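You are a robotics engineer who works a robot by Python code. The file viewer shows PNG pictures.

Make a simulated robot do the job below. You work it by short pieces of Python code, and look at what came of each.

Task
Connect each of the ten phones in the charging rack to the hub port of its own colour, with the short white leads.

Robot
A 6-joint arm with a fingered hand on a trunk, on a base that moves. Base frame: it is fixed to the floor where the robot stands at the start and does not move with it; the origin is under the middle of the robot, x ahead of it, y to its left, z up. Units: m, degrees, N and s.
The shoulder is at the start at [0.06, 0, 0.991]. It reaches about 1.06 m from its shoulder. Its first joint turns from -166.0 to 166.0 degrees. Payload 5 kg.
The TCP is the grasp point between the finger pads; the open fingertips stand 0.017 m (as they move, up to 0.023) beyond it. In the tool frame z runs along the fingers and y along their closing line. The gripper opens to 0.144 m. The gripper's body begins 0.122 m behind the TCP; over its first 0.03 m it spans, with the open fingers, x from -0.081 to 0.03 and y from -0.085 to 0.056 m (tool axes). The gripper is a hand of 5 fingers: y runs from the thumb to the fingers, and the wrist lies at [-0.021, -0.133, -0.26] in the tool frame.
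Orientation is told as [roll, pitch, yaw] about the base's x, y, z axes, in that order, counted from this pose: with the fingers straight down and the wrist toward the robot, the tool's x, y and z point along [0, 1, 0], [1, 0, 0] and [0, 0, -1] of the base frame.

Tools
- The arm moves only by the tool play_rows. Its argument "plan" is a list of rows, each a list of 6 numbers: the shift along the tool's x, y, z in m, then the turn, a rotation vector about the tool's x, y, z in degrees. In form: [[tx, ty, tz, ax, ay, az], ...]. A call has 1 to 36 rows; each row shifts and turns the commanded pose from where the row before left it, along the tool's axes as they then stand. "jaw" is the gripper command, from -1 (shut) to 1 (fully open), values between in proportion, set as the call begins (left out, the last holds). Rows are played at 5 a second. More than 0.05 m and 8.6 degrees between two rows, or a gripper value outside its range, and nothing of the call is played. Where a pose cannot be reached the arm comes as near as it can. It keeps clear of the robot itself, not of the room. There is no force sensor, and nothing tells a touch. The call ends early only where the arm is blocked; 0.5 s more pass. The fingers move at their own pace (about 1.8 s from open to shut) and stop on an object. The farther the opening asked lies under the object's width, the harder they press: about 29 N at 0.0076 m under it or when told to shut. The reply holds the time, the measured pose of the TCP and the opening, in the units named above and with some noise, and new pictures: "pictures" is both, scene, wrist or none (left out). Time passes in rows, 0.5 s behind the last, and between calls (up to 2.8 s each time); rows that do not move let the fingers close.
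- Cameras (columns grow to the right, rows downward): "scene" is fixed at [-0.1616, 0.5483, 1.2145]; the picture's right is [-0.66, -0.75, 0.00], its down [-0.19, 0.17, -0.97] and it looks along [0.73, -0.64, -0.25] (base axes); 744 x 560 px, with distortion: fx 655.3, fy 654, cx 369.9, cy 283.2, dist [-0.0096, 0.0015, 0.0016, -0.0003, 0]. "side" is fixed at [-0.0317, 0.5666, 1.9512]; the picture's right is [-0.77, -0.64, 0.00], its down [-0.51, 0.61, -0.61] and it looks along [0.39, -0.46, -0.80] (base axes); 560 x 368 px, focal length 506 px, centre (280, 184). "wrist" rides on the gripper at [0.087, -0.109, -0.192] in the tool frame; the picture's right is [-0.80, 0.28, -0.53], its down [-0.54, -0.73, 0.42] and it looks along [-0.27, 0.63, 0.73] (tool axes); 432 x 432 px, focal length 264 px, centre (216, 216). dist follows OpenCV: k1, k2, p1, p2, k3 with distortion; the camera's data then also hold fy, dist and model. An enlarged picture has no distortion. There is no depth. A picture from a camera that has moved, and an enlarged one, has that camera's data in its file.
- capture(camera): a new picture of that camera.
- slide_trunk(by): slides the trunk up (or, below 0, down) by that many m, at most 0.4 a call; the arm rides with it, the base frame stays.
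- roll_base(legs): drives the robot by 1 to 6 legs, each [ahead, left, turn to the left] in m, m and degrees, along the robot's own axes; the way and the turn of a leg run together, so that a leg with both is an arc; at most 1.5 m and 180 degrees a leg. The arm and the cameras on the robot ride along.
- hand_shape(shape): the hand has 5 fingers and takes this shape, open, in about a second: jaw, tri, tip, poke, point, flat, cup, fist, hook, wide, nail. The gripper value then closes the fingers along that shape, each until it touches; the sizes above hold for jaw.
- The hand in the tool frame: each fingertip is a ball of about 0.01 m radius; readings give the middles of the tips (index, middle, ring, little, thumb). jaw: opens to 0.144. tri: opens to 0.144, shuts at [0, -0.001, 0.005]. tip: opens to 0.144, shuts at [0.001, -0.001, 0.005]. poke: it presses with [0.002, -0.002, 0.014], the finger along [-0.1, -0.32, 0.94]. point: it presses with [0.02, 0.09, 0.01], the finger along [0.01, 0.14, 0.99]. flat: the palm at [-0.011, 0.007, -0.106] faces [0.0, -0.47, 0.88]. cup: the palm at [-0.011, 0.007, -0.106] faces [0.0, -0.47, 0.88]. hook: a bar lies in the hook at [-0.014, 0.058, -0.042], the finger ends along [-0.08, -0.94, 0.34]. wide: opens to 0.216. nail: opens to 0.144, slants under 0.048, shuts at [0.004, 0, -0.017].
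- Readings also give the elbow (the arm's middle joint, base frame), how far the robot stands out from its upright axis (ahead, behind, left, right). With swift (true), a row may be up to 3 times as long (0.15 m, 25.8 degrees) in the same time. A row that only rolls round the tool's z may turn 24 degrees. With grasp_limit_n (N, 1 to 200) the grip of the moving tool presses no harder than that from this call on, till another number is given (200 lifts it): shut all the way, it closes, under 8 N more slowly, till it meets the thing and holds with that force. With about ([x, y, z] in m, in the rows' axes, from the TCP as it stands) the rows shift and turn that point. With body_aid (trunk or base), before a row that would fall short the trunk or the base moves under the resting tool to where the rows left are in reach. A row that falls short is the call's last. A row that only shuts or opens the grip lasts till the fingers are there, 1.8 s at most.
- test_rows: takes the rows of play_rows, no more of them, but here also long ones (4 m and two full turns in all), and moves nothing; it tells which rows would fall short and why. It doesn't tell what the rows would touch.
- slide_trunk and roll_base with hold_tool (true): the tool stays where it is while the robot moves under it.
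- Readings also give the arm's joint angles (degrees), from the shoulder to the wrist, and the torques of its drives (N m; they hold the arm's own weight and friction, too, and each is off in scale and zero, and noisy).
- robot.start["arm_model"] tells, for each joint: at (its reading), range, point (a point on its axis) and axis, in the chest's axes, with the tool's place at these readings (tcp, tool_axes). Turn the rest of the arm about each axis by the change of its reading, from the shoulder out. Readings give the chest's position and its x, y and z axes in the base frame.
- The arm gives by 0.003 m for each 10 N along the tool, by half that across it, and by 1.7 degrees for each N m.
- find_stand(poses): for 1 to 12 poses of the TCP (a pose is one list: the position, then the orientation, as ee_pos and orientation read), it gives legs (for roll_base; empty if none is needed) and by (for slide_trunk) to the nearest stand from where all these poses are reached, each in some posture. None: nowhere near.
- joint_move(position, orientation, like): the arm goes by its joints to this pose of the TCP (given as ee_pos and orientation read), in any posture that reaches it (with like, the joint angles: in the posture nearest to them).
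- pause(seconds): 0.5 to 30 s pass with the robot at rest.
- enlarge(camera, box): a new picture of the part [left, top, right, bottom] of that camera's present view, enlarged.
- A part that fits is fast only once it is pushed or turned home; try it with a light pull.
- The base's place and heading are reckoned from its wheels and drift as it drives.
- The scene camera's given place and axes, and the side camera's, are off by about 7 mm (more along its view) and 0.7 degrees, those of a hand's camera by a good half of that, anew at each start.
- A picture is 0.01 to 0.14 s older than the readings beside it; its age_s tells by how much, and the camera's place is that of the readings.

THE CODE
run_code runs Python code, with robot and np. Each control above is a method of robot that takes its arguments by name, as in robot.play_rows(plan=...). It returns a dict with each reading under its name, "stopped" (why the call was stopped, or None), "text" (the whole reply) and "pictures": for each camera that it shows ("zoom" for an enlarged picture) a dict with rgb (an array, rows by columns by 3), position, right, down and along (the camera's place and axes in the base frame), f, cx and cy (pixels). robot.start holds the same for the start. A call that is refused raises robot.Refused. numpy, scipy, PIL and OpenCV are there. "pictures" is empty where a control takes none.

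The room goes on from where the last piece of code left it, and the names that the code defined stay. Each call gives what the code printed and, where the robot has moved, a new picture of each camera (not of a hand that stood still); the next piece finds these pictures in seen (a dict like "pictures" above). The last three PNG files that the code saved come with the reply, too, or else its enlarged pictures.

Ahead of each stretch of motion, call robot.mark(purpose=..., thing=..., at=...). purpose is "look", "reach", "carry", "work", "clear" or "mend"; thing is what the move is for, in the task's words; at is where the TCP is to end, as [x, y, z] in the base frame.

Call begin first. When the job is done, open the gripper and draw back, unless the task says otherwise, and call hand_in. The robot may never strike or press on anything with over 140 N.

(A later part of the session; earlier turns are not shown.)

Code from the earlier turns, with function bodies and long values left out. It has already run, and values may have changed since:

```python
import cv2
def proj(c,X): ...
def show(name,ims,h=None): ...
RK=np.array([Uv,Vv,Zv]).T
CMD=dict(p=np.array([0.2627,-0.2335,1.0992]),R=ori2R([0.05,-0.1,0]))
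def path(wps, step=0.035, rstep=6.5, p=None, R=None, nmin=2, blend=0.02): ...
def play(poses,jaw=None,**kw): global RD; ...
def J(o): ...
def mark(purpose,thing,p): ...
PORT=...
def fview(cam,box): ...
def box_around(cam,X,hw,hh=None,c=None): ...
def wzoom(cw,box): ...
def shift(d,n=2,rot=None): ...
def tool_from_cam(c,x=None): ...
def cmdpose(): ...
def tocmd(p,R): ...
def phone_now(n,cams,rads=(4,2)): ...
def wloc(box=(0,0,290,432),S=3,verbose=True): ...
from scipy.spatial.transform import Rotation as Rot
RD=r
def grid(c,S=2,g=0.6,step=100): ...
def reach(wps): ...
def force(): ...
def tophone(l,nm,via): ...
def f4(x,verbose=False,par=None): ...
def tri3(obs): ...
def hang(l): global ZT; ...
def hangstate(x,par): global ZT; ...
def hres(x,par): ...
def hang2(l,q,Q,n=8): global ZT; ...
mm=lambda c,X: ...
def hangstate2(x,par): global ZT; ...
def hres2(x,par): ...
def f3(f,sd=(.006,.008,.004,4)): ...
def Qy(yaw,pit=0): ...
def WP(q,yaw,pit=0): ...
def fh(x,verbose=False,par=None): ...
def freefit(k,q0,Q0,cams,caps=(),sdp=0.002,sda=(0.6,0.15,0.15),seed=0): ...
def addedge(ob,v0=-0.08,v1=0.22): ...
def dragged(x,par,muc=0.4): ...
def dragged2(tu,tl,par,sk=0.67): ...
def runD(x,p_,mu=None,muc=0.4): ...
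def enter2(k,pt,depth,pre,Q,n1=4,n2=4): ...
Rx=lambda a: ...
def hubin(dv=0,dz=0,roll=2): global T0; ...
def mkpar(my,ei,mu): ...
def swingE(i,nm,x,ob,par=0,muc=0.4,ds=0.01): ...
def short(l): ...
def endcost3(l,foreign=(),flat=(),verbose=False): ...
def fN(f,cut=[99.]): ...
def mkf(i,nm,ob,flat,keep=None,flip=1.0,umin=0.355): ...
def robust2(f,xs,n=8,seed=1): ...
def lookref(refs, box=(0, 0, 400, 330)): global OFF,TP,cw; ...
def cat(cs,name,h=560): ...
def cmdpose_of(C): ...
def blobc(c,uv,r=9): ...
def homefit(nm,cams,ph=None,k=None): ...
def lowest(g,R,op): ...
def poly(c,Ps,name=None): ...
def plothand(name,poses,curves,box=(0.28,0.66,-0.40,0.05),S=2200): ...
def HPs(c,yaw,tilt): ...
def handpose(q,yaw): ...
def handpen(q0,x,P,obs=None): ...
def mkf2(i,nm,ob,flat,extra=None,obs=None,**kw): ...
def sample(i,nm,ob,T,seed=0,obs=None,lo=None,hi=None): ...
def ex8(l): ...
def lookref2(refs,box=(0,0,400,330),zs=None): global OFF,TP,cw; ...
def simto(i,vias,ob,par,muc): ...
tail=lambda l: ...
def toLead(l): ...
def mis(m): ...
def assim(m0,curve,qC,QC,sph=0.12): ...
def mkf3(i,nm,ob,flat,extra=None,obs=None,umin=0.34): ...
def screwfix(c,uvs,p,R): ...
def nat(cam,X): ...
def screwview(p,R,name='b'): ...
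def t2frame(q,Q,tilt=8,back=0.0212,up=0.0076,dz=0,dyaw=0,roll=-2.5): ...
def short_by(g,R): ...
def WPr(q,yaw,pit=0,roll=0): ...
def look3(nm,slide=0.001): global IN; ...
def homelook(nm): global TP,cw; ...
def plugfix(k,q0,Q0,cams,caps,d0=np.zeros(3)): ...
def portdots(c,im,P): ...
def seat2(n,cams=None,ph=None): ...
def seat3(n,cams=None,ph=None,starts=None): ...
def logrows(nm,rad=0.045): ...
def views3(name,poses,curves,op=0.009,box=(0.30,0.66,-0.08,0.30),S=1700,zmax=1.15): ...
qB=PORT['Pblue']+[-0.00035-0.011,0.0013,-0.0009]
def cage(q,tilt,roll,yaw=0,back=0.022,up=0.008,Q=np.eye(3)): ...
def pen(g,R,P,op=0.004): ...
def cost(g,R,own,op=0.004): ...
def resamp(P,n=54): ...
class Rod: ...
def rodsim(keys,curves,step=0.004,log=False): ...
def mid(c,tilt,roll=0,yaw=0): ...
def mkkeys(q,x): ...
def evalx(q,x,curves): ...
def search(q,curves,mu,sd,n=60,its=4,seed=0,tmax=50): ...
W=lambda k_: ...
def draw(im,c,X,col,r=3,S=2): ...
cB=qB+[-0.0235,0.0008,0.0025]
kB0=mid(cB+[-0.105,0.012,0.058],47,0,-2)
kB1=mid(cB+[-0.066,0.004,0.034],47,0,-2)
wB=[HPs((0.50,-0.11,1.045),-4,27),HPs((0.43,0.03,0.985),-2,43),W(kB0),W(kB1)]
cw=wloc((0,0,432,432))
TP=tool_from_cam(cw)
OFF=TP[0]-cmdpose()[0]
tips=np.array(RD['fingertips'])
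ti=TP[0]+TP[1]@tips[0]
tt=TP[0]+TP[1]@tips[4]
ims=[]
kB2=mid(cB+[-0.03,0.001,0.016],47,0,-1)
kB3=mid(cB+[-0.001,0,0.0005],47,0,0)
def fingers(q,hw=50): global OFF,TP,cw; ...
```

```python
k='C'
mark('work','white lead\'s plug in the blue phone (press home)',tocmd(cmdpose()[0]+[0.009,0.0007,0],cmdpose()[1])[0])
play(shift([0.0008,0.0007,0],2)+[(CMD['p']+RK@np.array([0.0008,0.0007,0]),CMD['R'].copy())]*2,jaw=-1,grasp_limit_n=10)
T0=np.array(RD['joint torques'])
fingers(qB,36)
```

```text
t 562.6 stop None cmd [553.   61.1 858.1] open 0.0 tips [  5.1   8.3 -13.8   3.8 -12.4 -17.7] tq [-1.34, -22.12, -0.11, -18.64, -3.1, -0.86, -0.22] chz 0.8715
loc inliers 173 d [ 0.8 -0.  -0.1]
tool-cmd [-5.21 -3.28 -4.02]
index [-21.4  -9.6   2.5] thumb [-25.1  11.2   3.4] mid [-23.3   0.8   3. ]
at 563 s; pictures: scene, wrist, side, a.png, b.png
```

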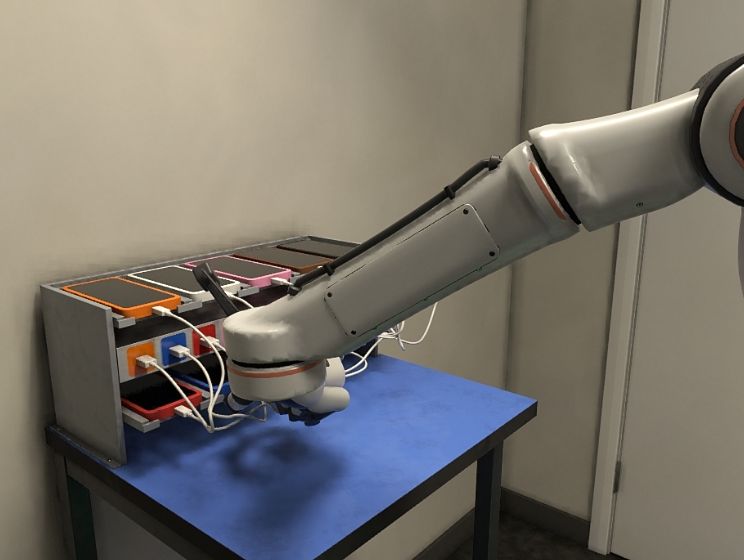

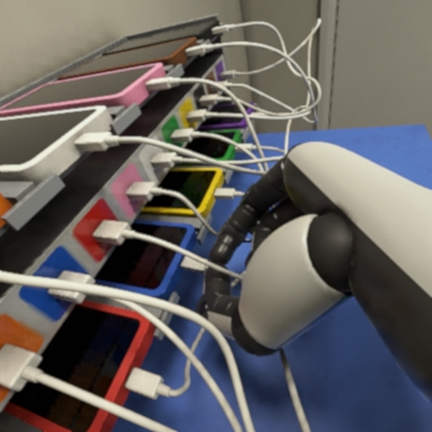

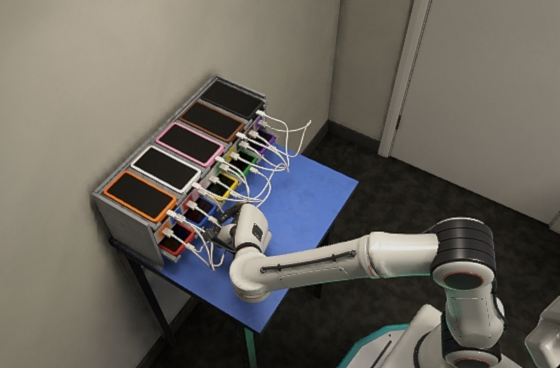

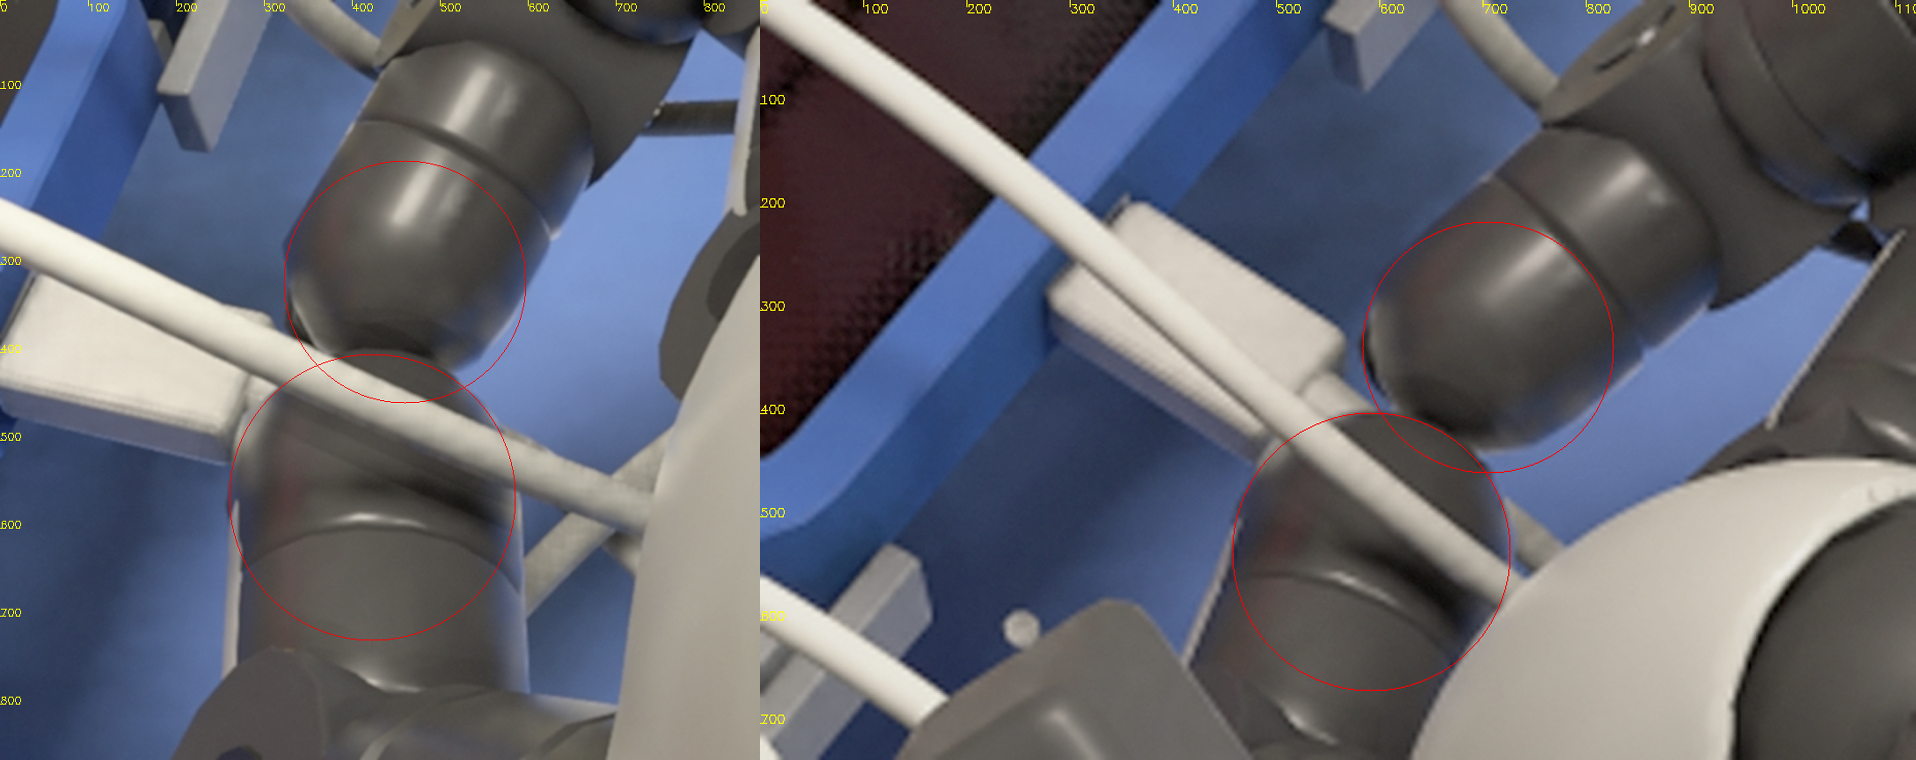

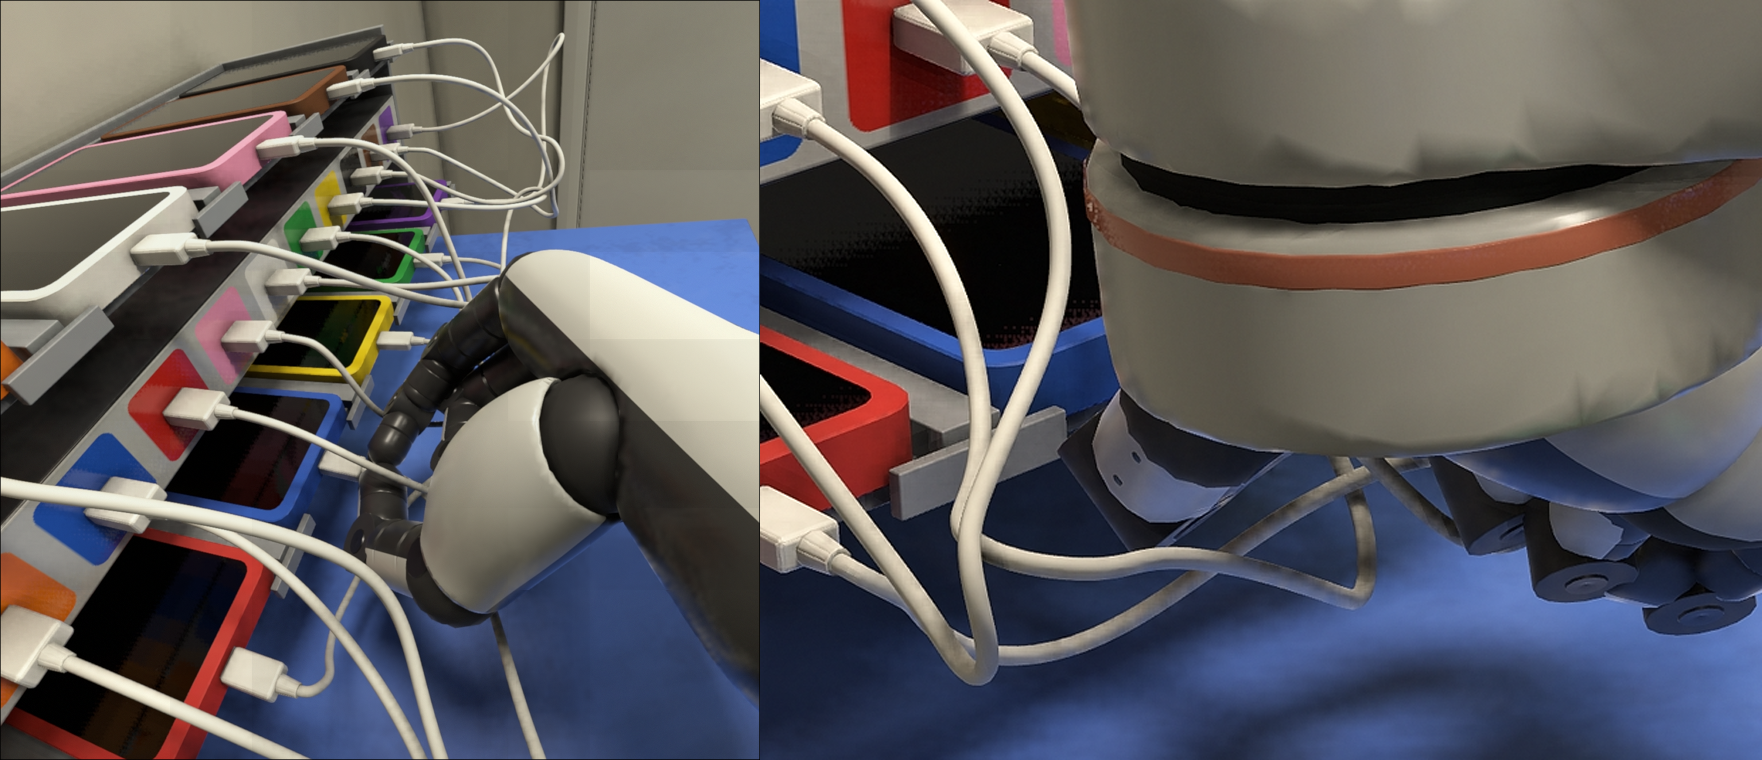

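```python
play(shift([0.008,0,0.0006],4))
print('F',force(),'lag',np.round(((np.array(RD['ee_pos'])-CMD['p'])@RK)*1e3,1))
fingers(qB,36)
ph=phone_now('Pblue',[wzoom(cw,box_around('wrist',PORT['Pblue']+[0.02,0,0],80)),fview('side',box_around('side',PORT['Pblue']+[0.02,0,0],40))])
show('b',seat3('Pblue',[wzoom(cw,box_around('wrist',PORT['Pblue']-[0.008,0,0],28)),fview('side',box_around('side',PORT['Pblue']-[0.011,0,0],16))],ph),700)
```

```text
t 563.8 stop None cmd [561.1  61.2 858.7] open 0.0 tips [  5.1   8.3 -13.8   2.2 -12.1 -19.2] tq [-0.99, -23.27, -0.05, -21.4, -4.48, -2.18, 0.05] chz 0.8709
F 10.0 lag [-9.  -3.7 -6.8]
loc inliers 176 d [0.8 0.5 0.6]
tool-cmd [-9.89 -3.71 -4.62]
index [-18.1 -10.    2.5] thumb [-23.9  10.5   3.3] mid [-21.    0.3   2.9]
Pblue front - port [0.02 0.58 0.41] [ 2.5 -4.2  0.7] phone [-0.14  0.7  -0.26] 58
at 564 s; pictures: scene, wrist, side, a.png, b.png
```

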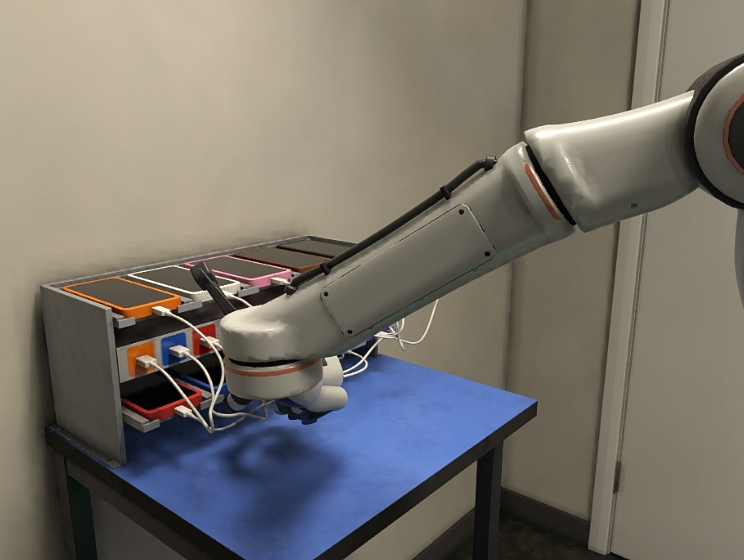

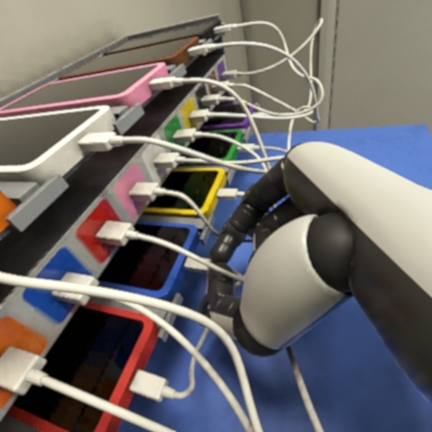

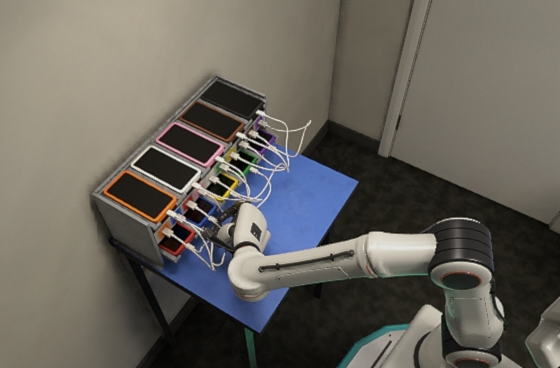

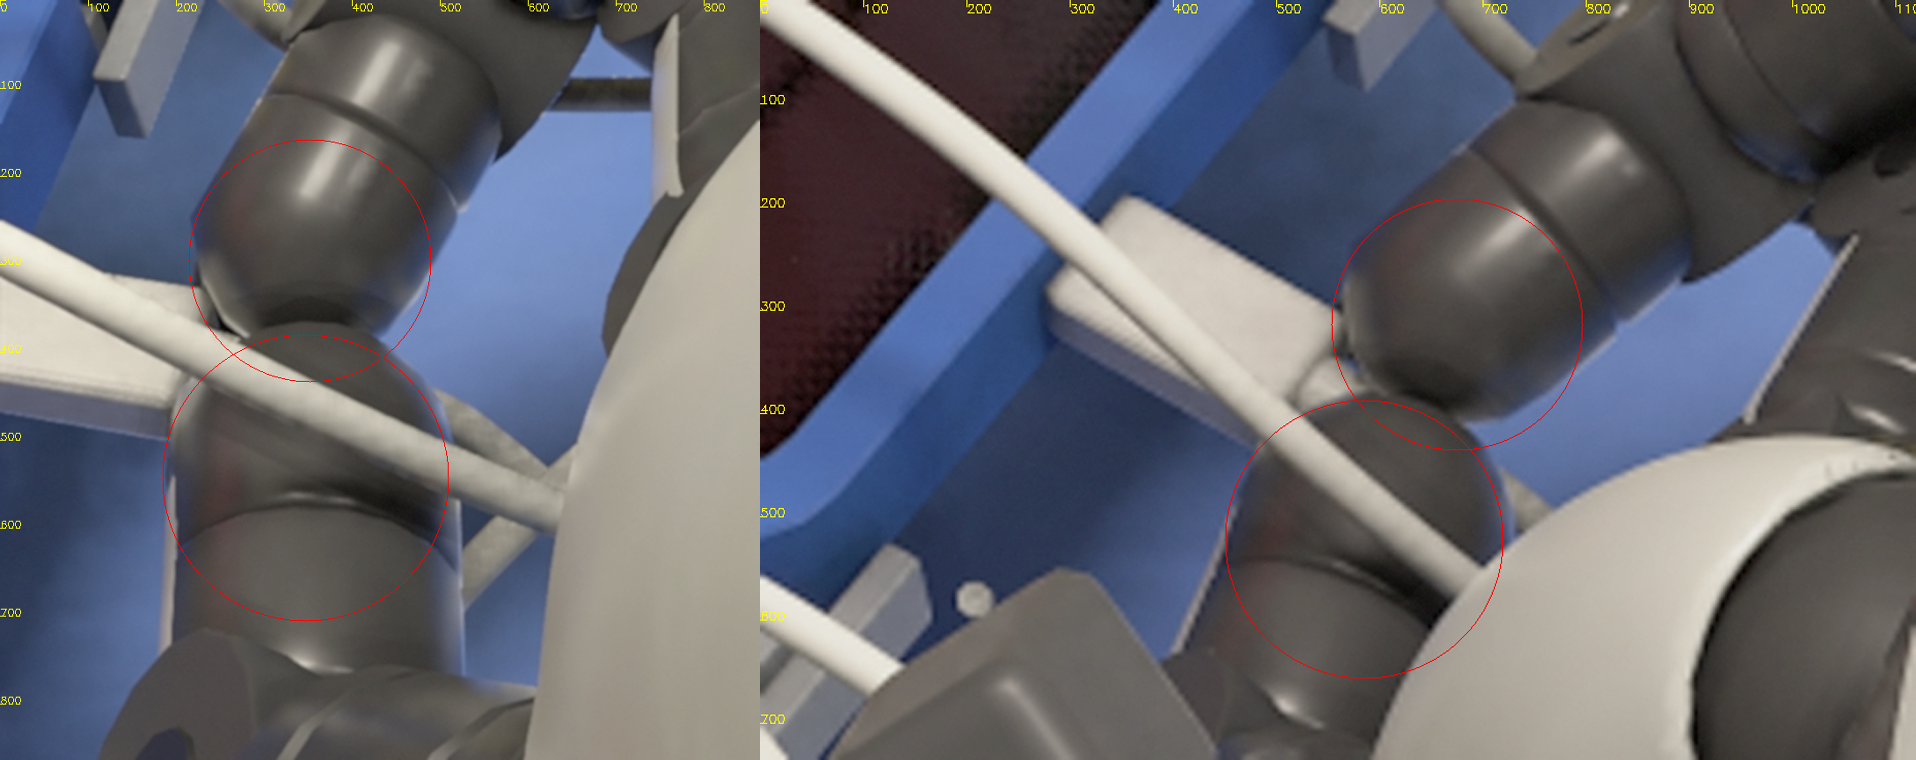

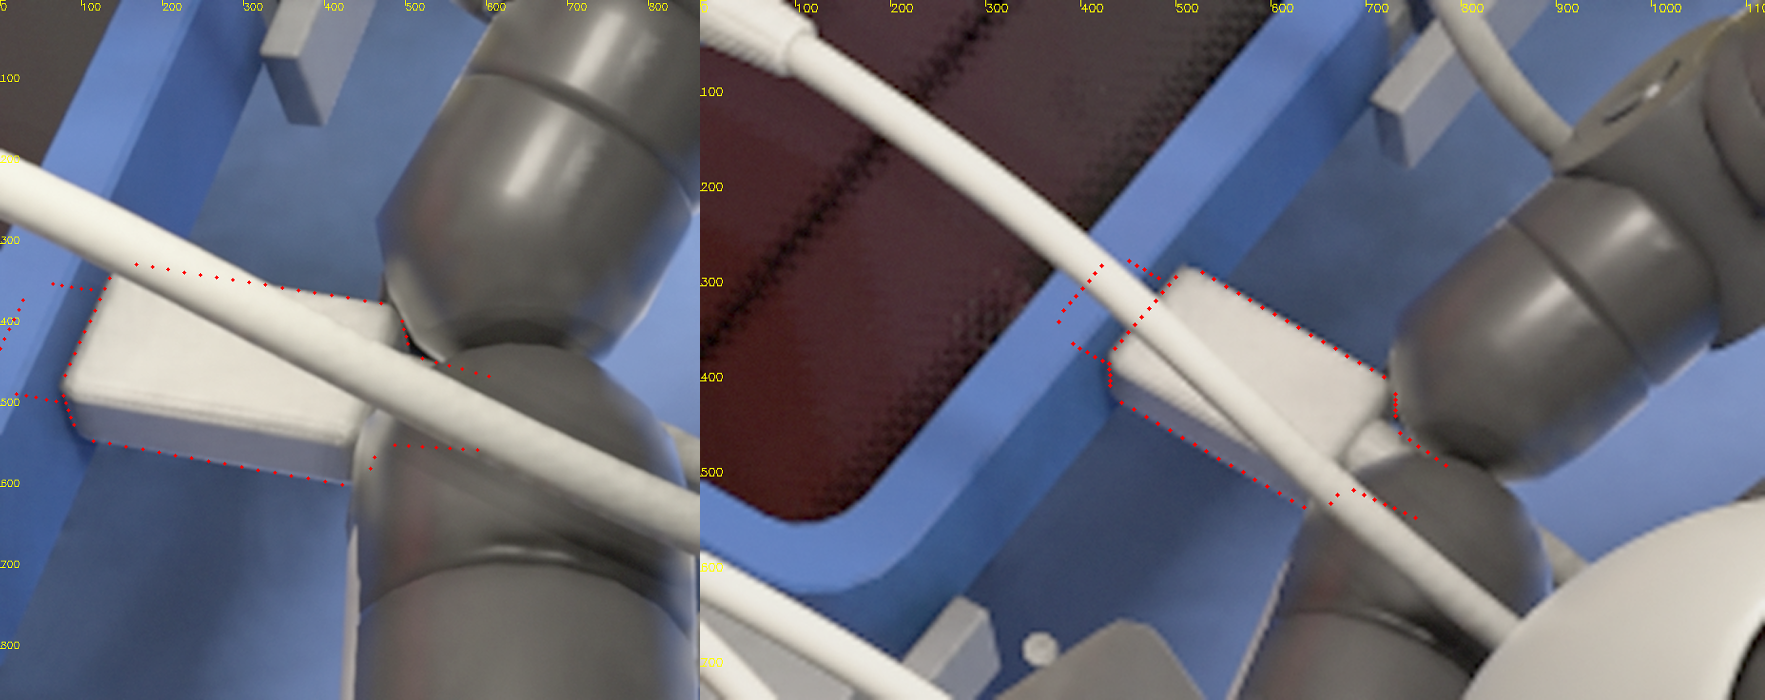

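```python
play(shift([0.004,0.0003,0.001],3))
print('F',force(),'lag',np.round(((np.array(RD['ee_pos'])-CMD['p'])@RK)*1e3,1))
def look(nm,q):
    fingers(q,36)
    ph=phone_now(nm,[wzoom(cw,box_around('wrist',PORT[nm]+[0.02,0,0],80)),fview('side',box_around('side',PORT[nm]+[0.02,0,0],40))])
    show('b',seat3(nm,[wzoom(cw,box_around('wrist',PORT[nm]-[0.008,0,0],28)),fview('side',box_around('side',PORT[nm]-[0.011,0,0],16))],ph),700)
look('Pblue',qB)
```

```text
t 564.5 stop None cmd [565.1  61.5 859.7] open 0.0006 tips [  5.1  10.  -14.4   1.1 -11.7 -19.4] tq [-0.33, -23.38, -0.07, -24.64, -5.54, -3.35, 0.17] chz 0.8709
F 19.1 lag [-11.8  -4.4  -5.9]
loc inliers 193 d [-0.6 -0.  -0.2]
tool-cmd [-12.84  -4.46  -4.46]
index [-17.5 -12.1   4.1] thumb [-23.7   9.7   3.8] mid [-20.6  -1.2   4. ]
Pblue front - port [0.1  0.65 0.73] [ 2.8 -2.5  1.6] phone [-0.04  0.22 -0.08] 61
at 564 s; pictures: scene, wrist, side, a.png, b.png
```

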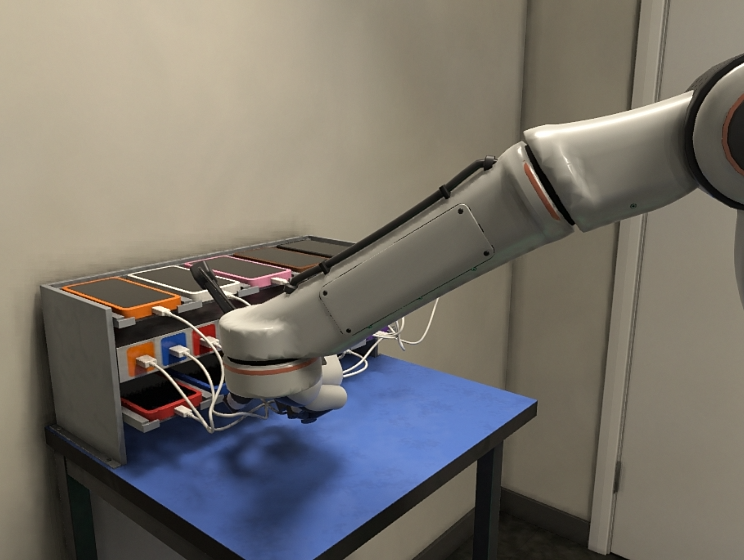

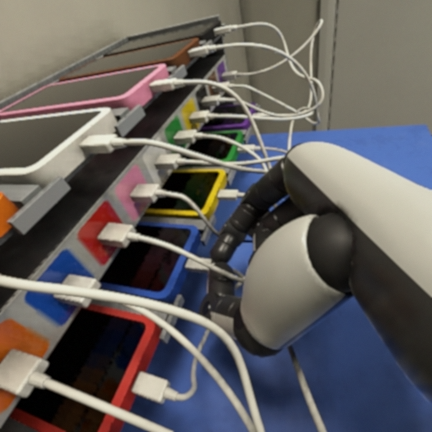

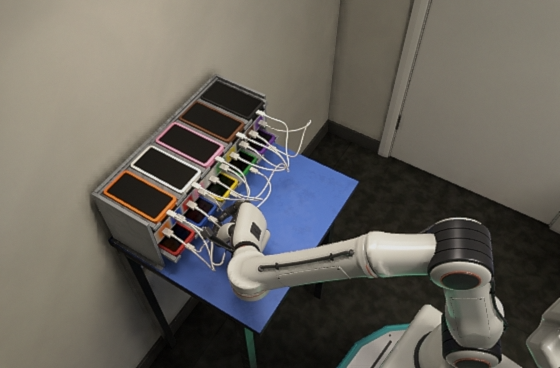

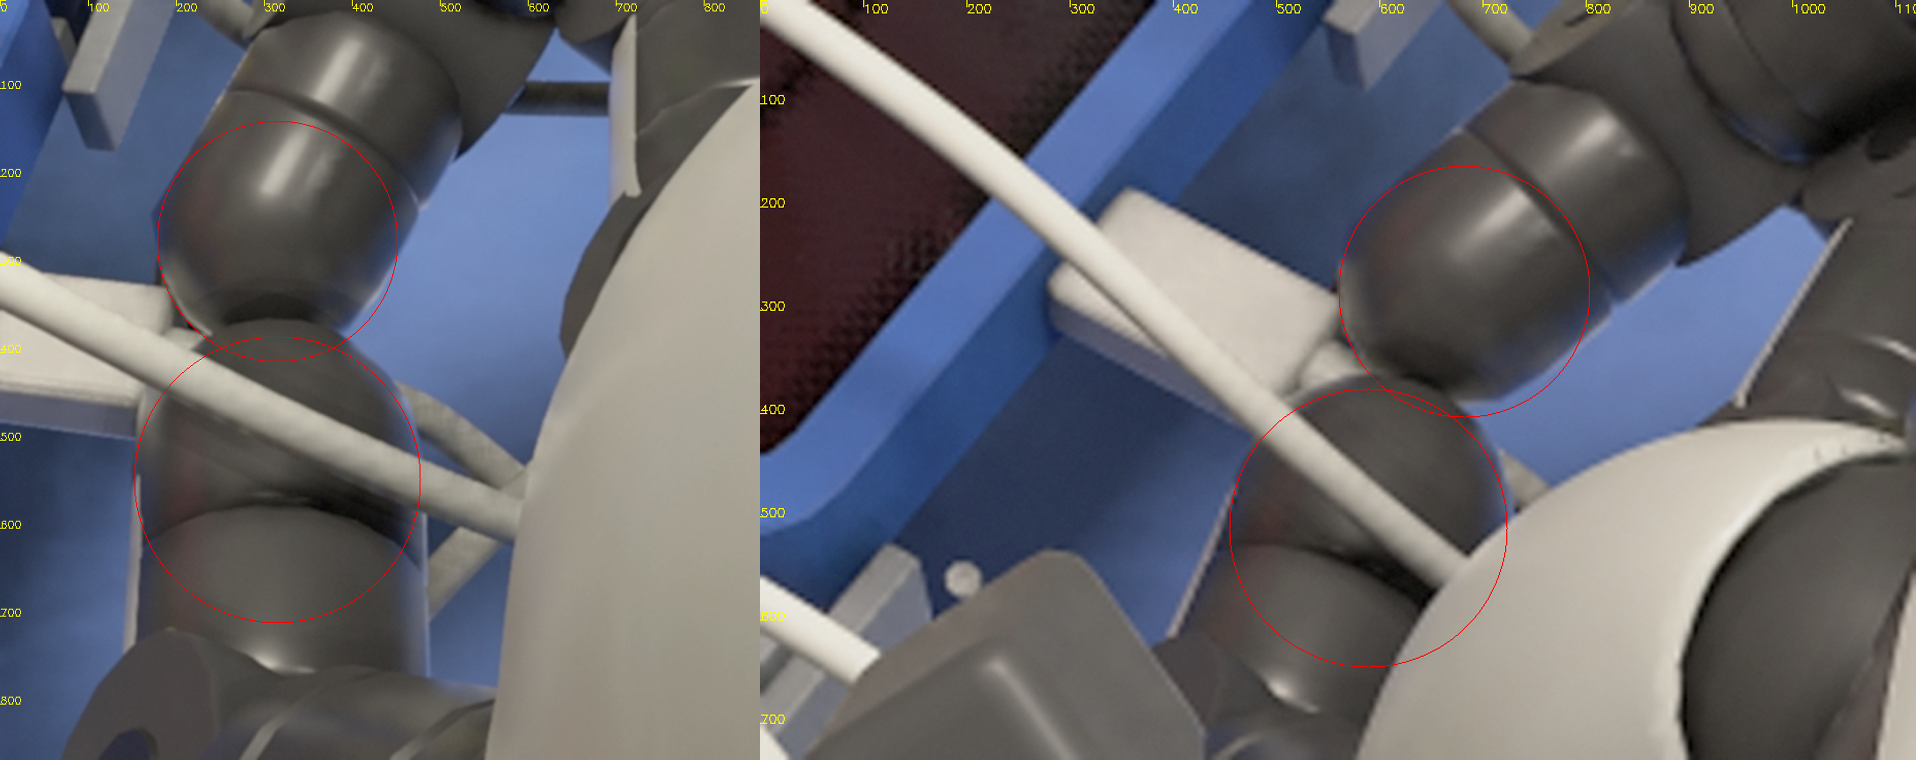

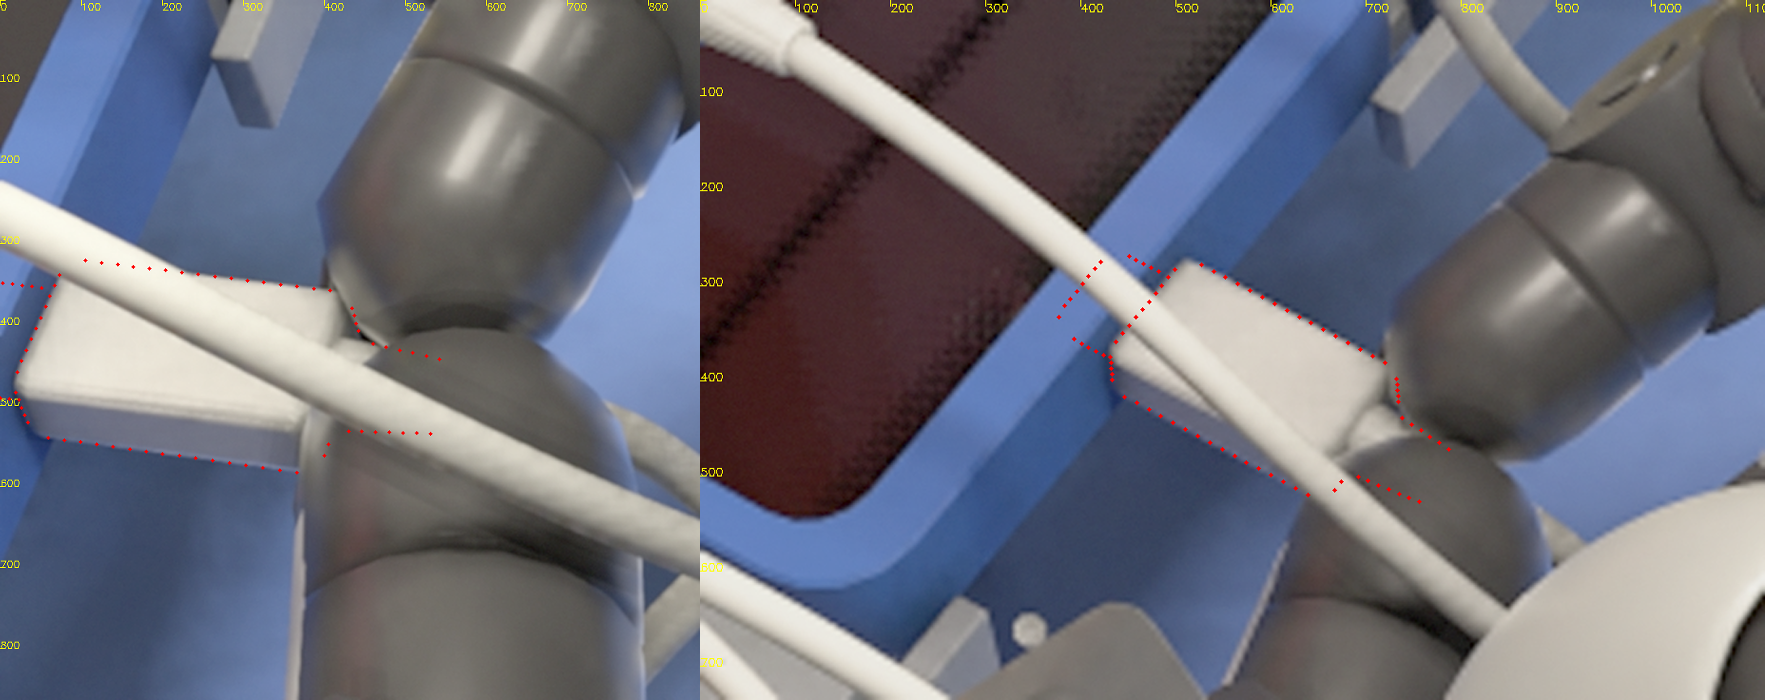

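```python
mark('work','white lead\'s plug in the blue phone (light pull check)',tocmd(cmdpose()[0]+[-0.0135,-0.001,-0.0005],cmdpose()[1])[0])
play(shift([-0.0135,-0.001,-0.0005],4))
print('F',force(),'lag',np.round(((np.array(RD['ee_pos'])-CMD['p'])@RK)*1e3,1))
look('Pblue',qB)
```

```text
t 565.5 stop None cmd [551.5  60.4 859.2] open 0.0 tips [  4.8   9.3 -13.6   3.3 -12.3 -18.2] tq [-0.79, -21.26, 0.42, -16.72, -2.41, 0.0, -0.3] chz 0.8704
F -6.1 lag [-1.6 -2.5 -6. ]
loc inliers 178 d [ 1.  -1.   1.7]
tool-cmd [-2.41 -2.43 -3.82]
index [-20.2 -10.4   3.5] thumb [-24.6  11.2   4.7] mid [-22.4   0.4   4.1]
Pblue front - port [0.05 0.69 0.57] [ 3.2 -0.5 -0.6] phone [-0.19  0.66 -0.22] 63
at 566 s; pictures: scene, wrist, side, a.png, b.png
```

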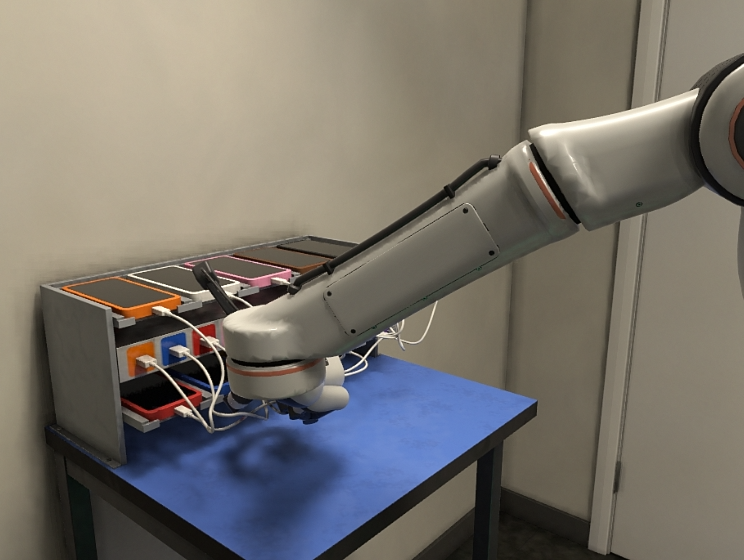

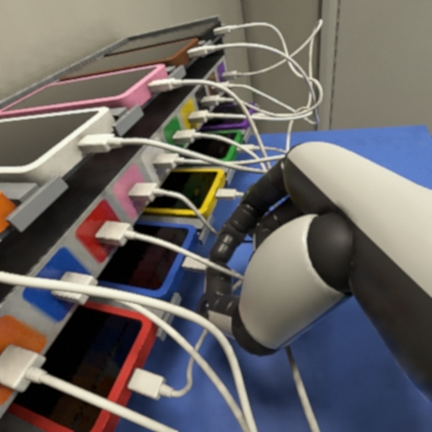

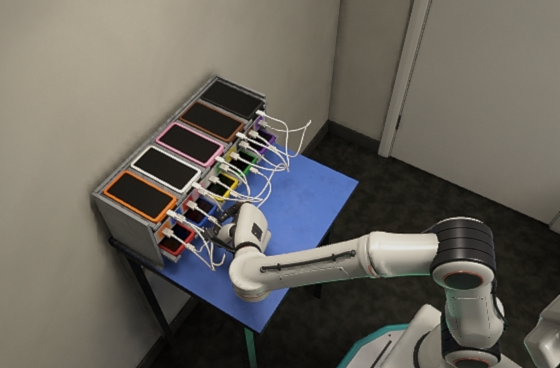

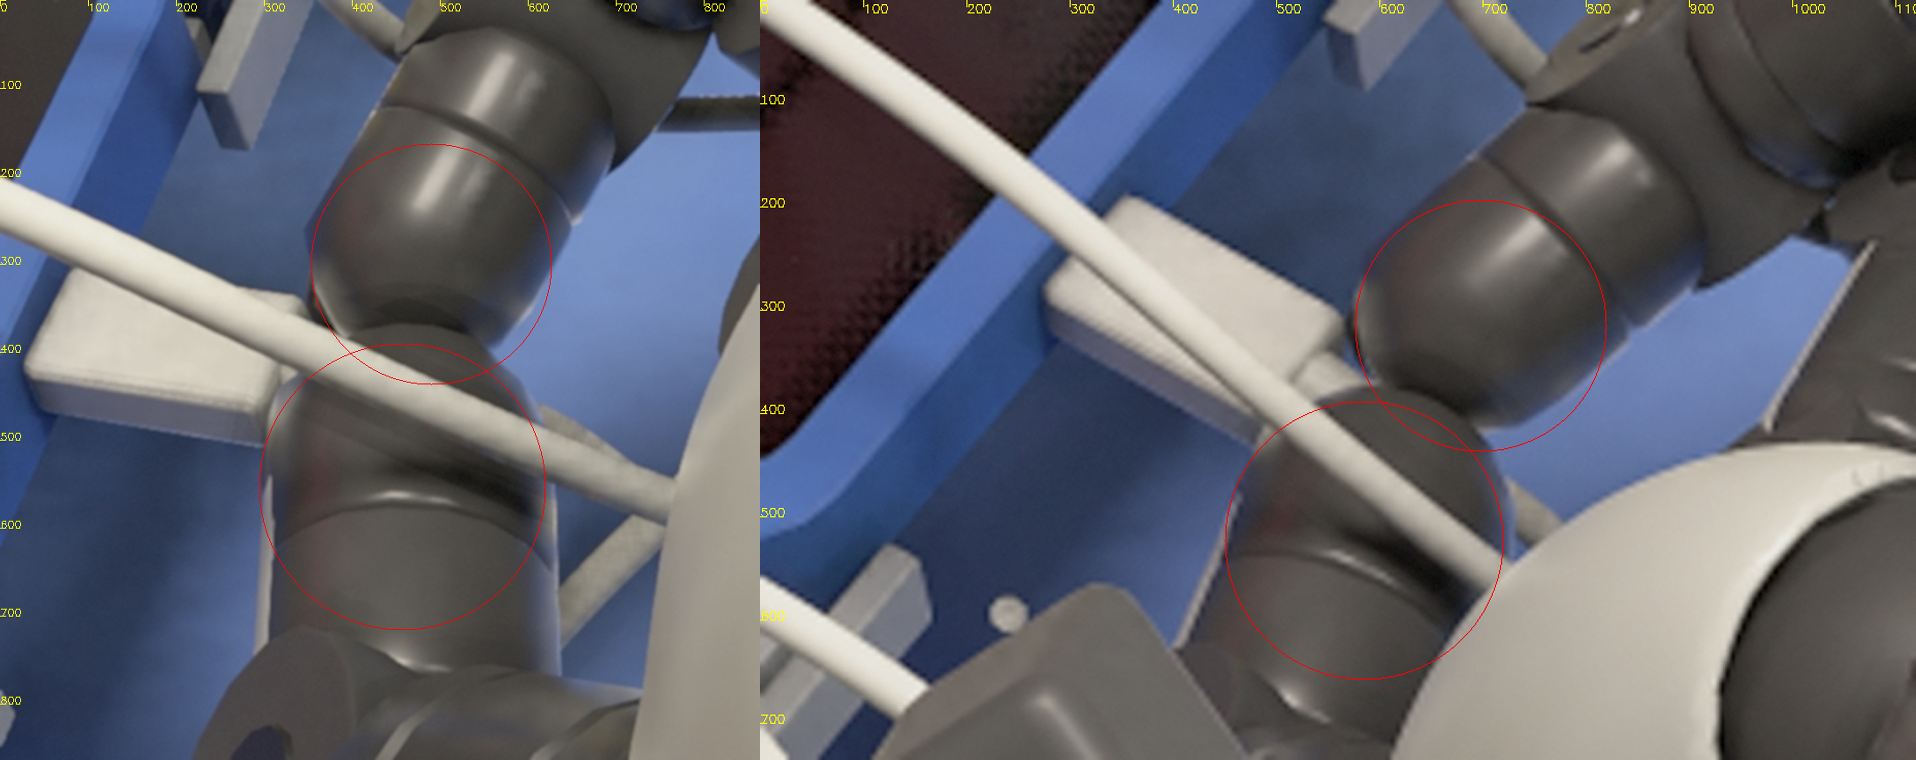

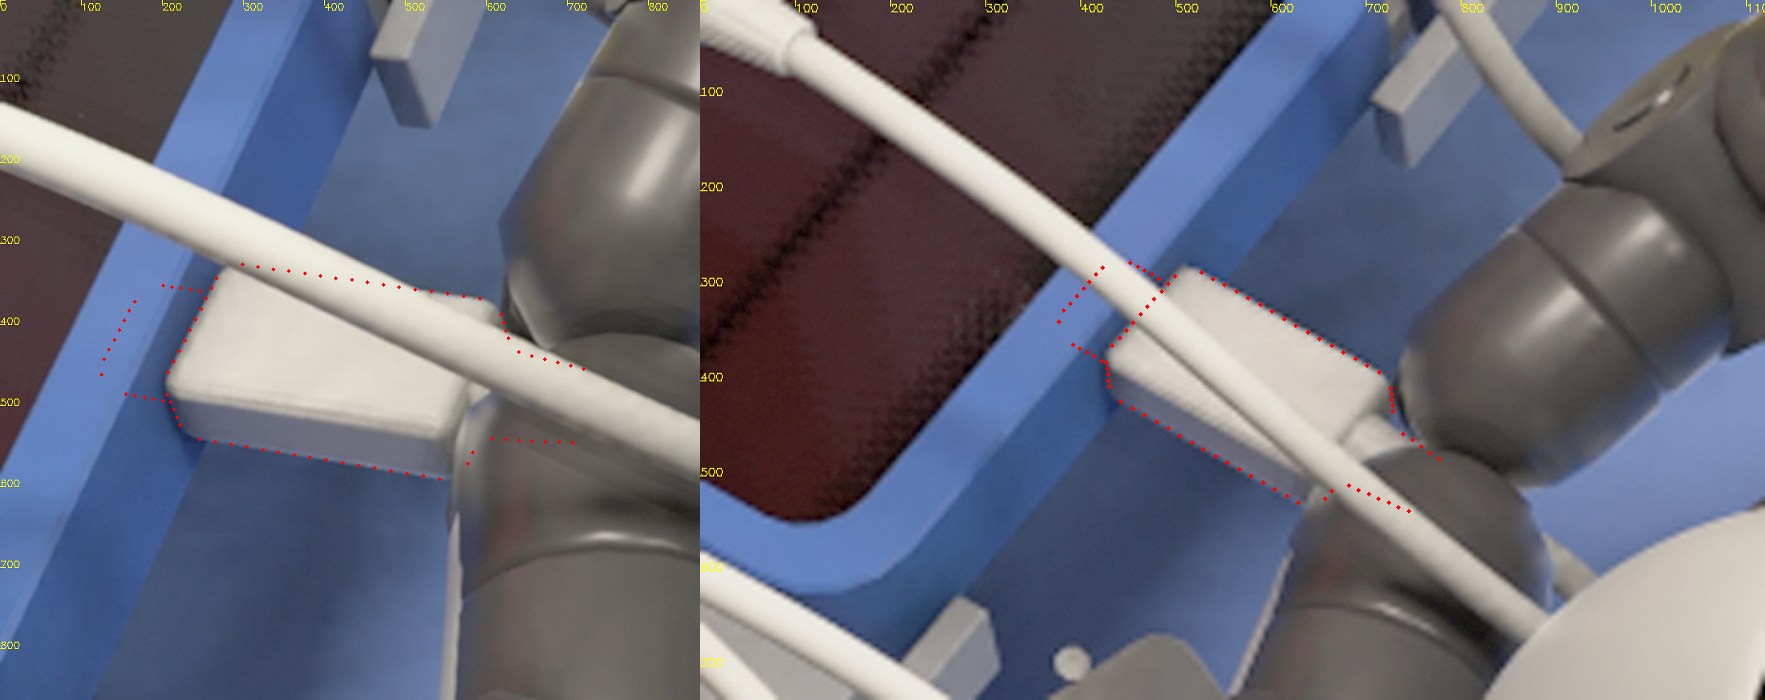

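```python
mark('work','white lead\'s plug in the blue phone (light pull check)',tocmd(cmdpose()[0]+[-0.0025,0,-0.0003],cmdpose()[1])[0])
play(shift([-0.0025,0,-0.0003],2))
print('F',force(),'lag',np.round(((np.array(RD['ee_pos'])-CMD['p'])@RK)*1e3,1))
look('Pblue',qB)
```

```text
t 566.3 stop None cmd [549.   60.4 858.9] open 0.0 tips [  4.8   9.3 -13.6   3.5 -11.8 -18.2] tq [-0.96, -21.61, 0.1, -15.51, -2.21, 0.2, -0.18] chz 0.8704
F -8.2 lag [ 0.  -3.  -6.2]
loc inliers 171 d [ 0.2 -0.1  1.7]
tool-cmd [-2.4  -2.27 -3.86]
index [-22.6 -10.3   3.2] thumb [-26.9  10.9   4.6] mid [-24.8   0.3   3.9]
Pblue front - port [0.01 0.57 0.31] [ 0.9  0.5 -2.3] phone [-1.    0.73 -0.52] 57
at 566 s; pictures: scene, wrist, side, a.png, b.png
```

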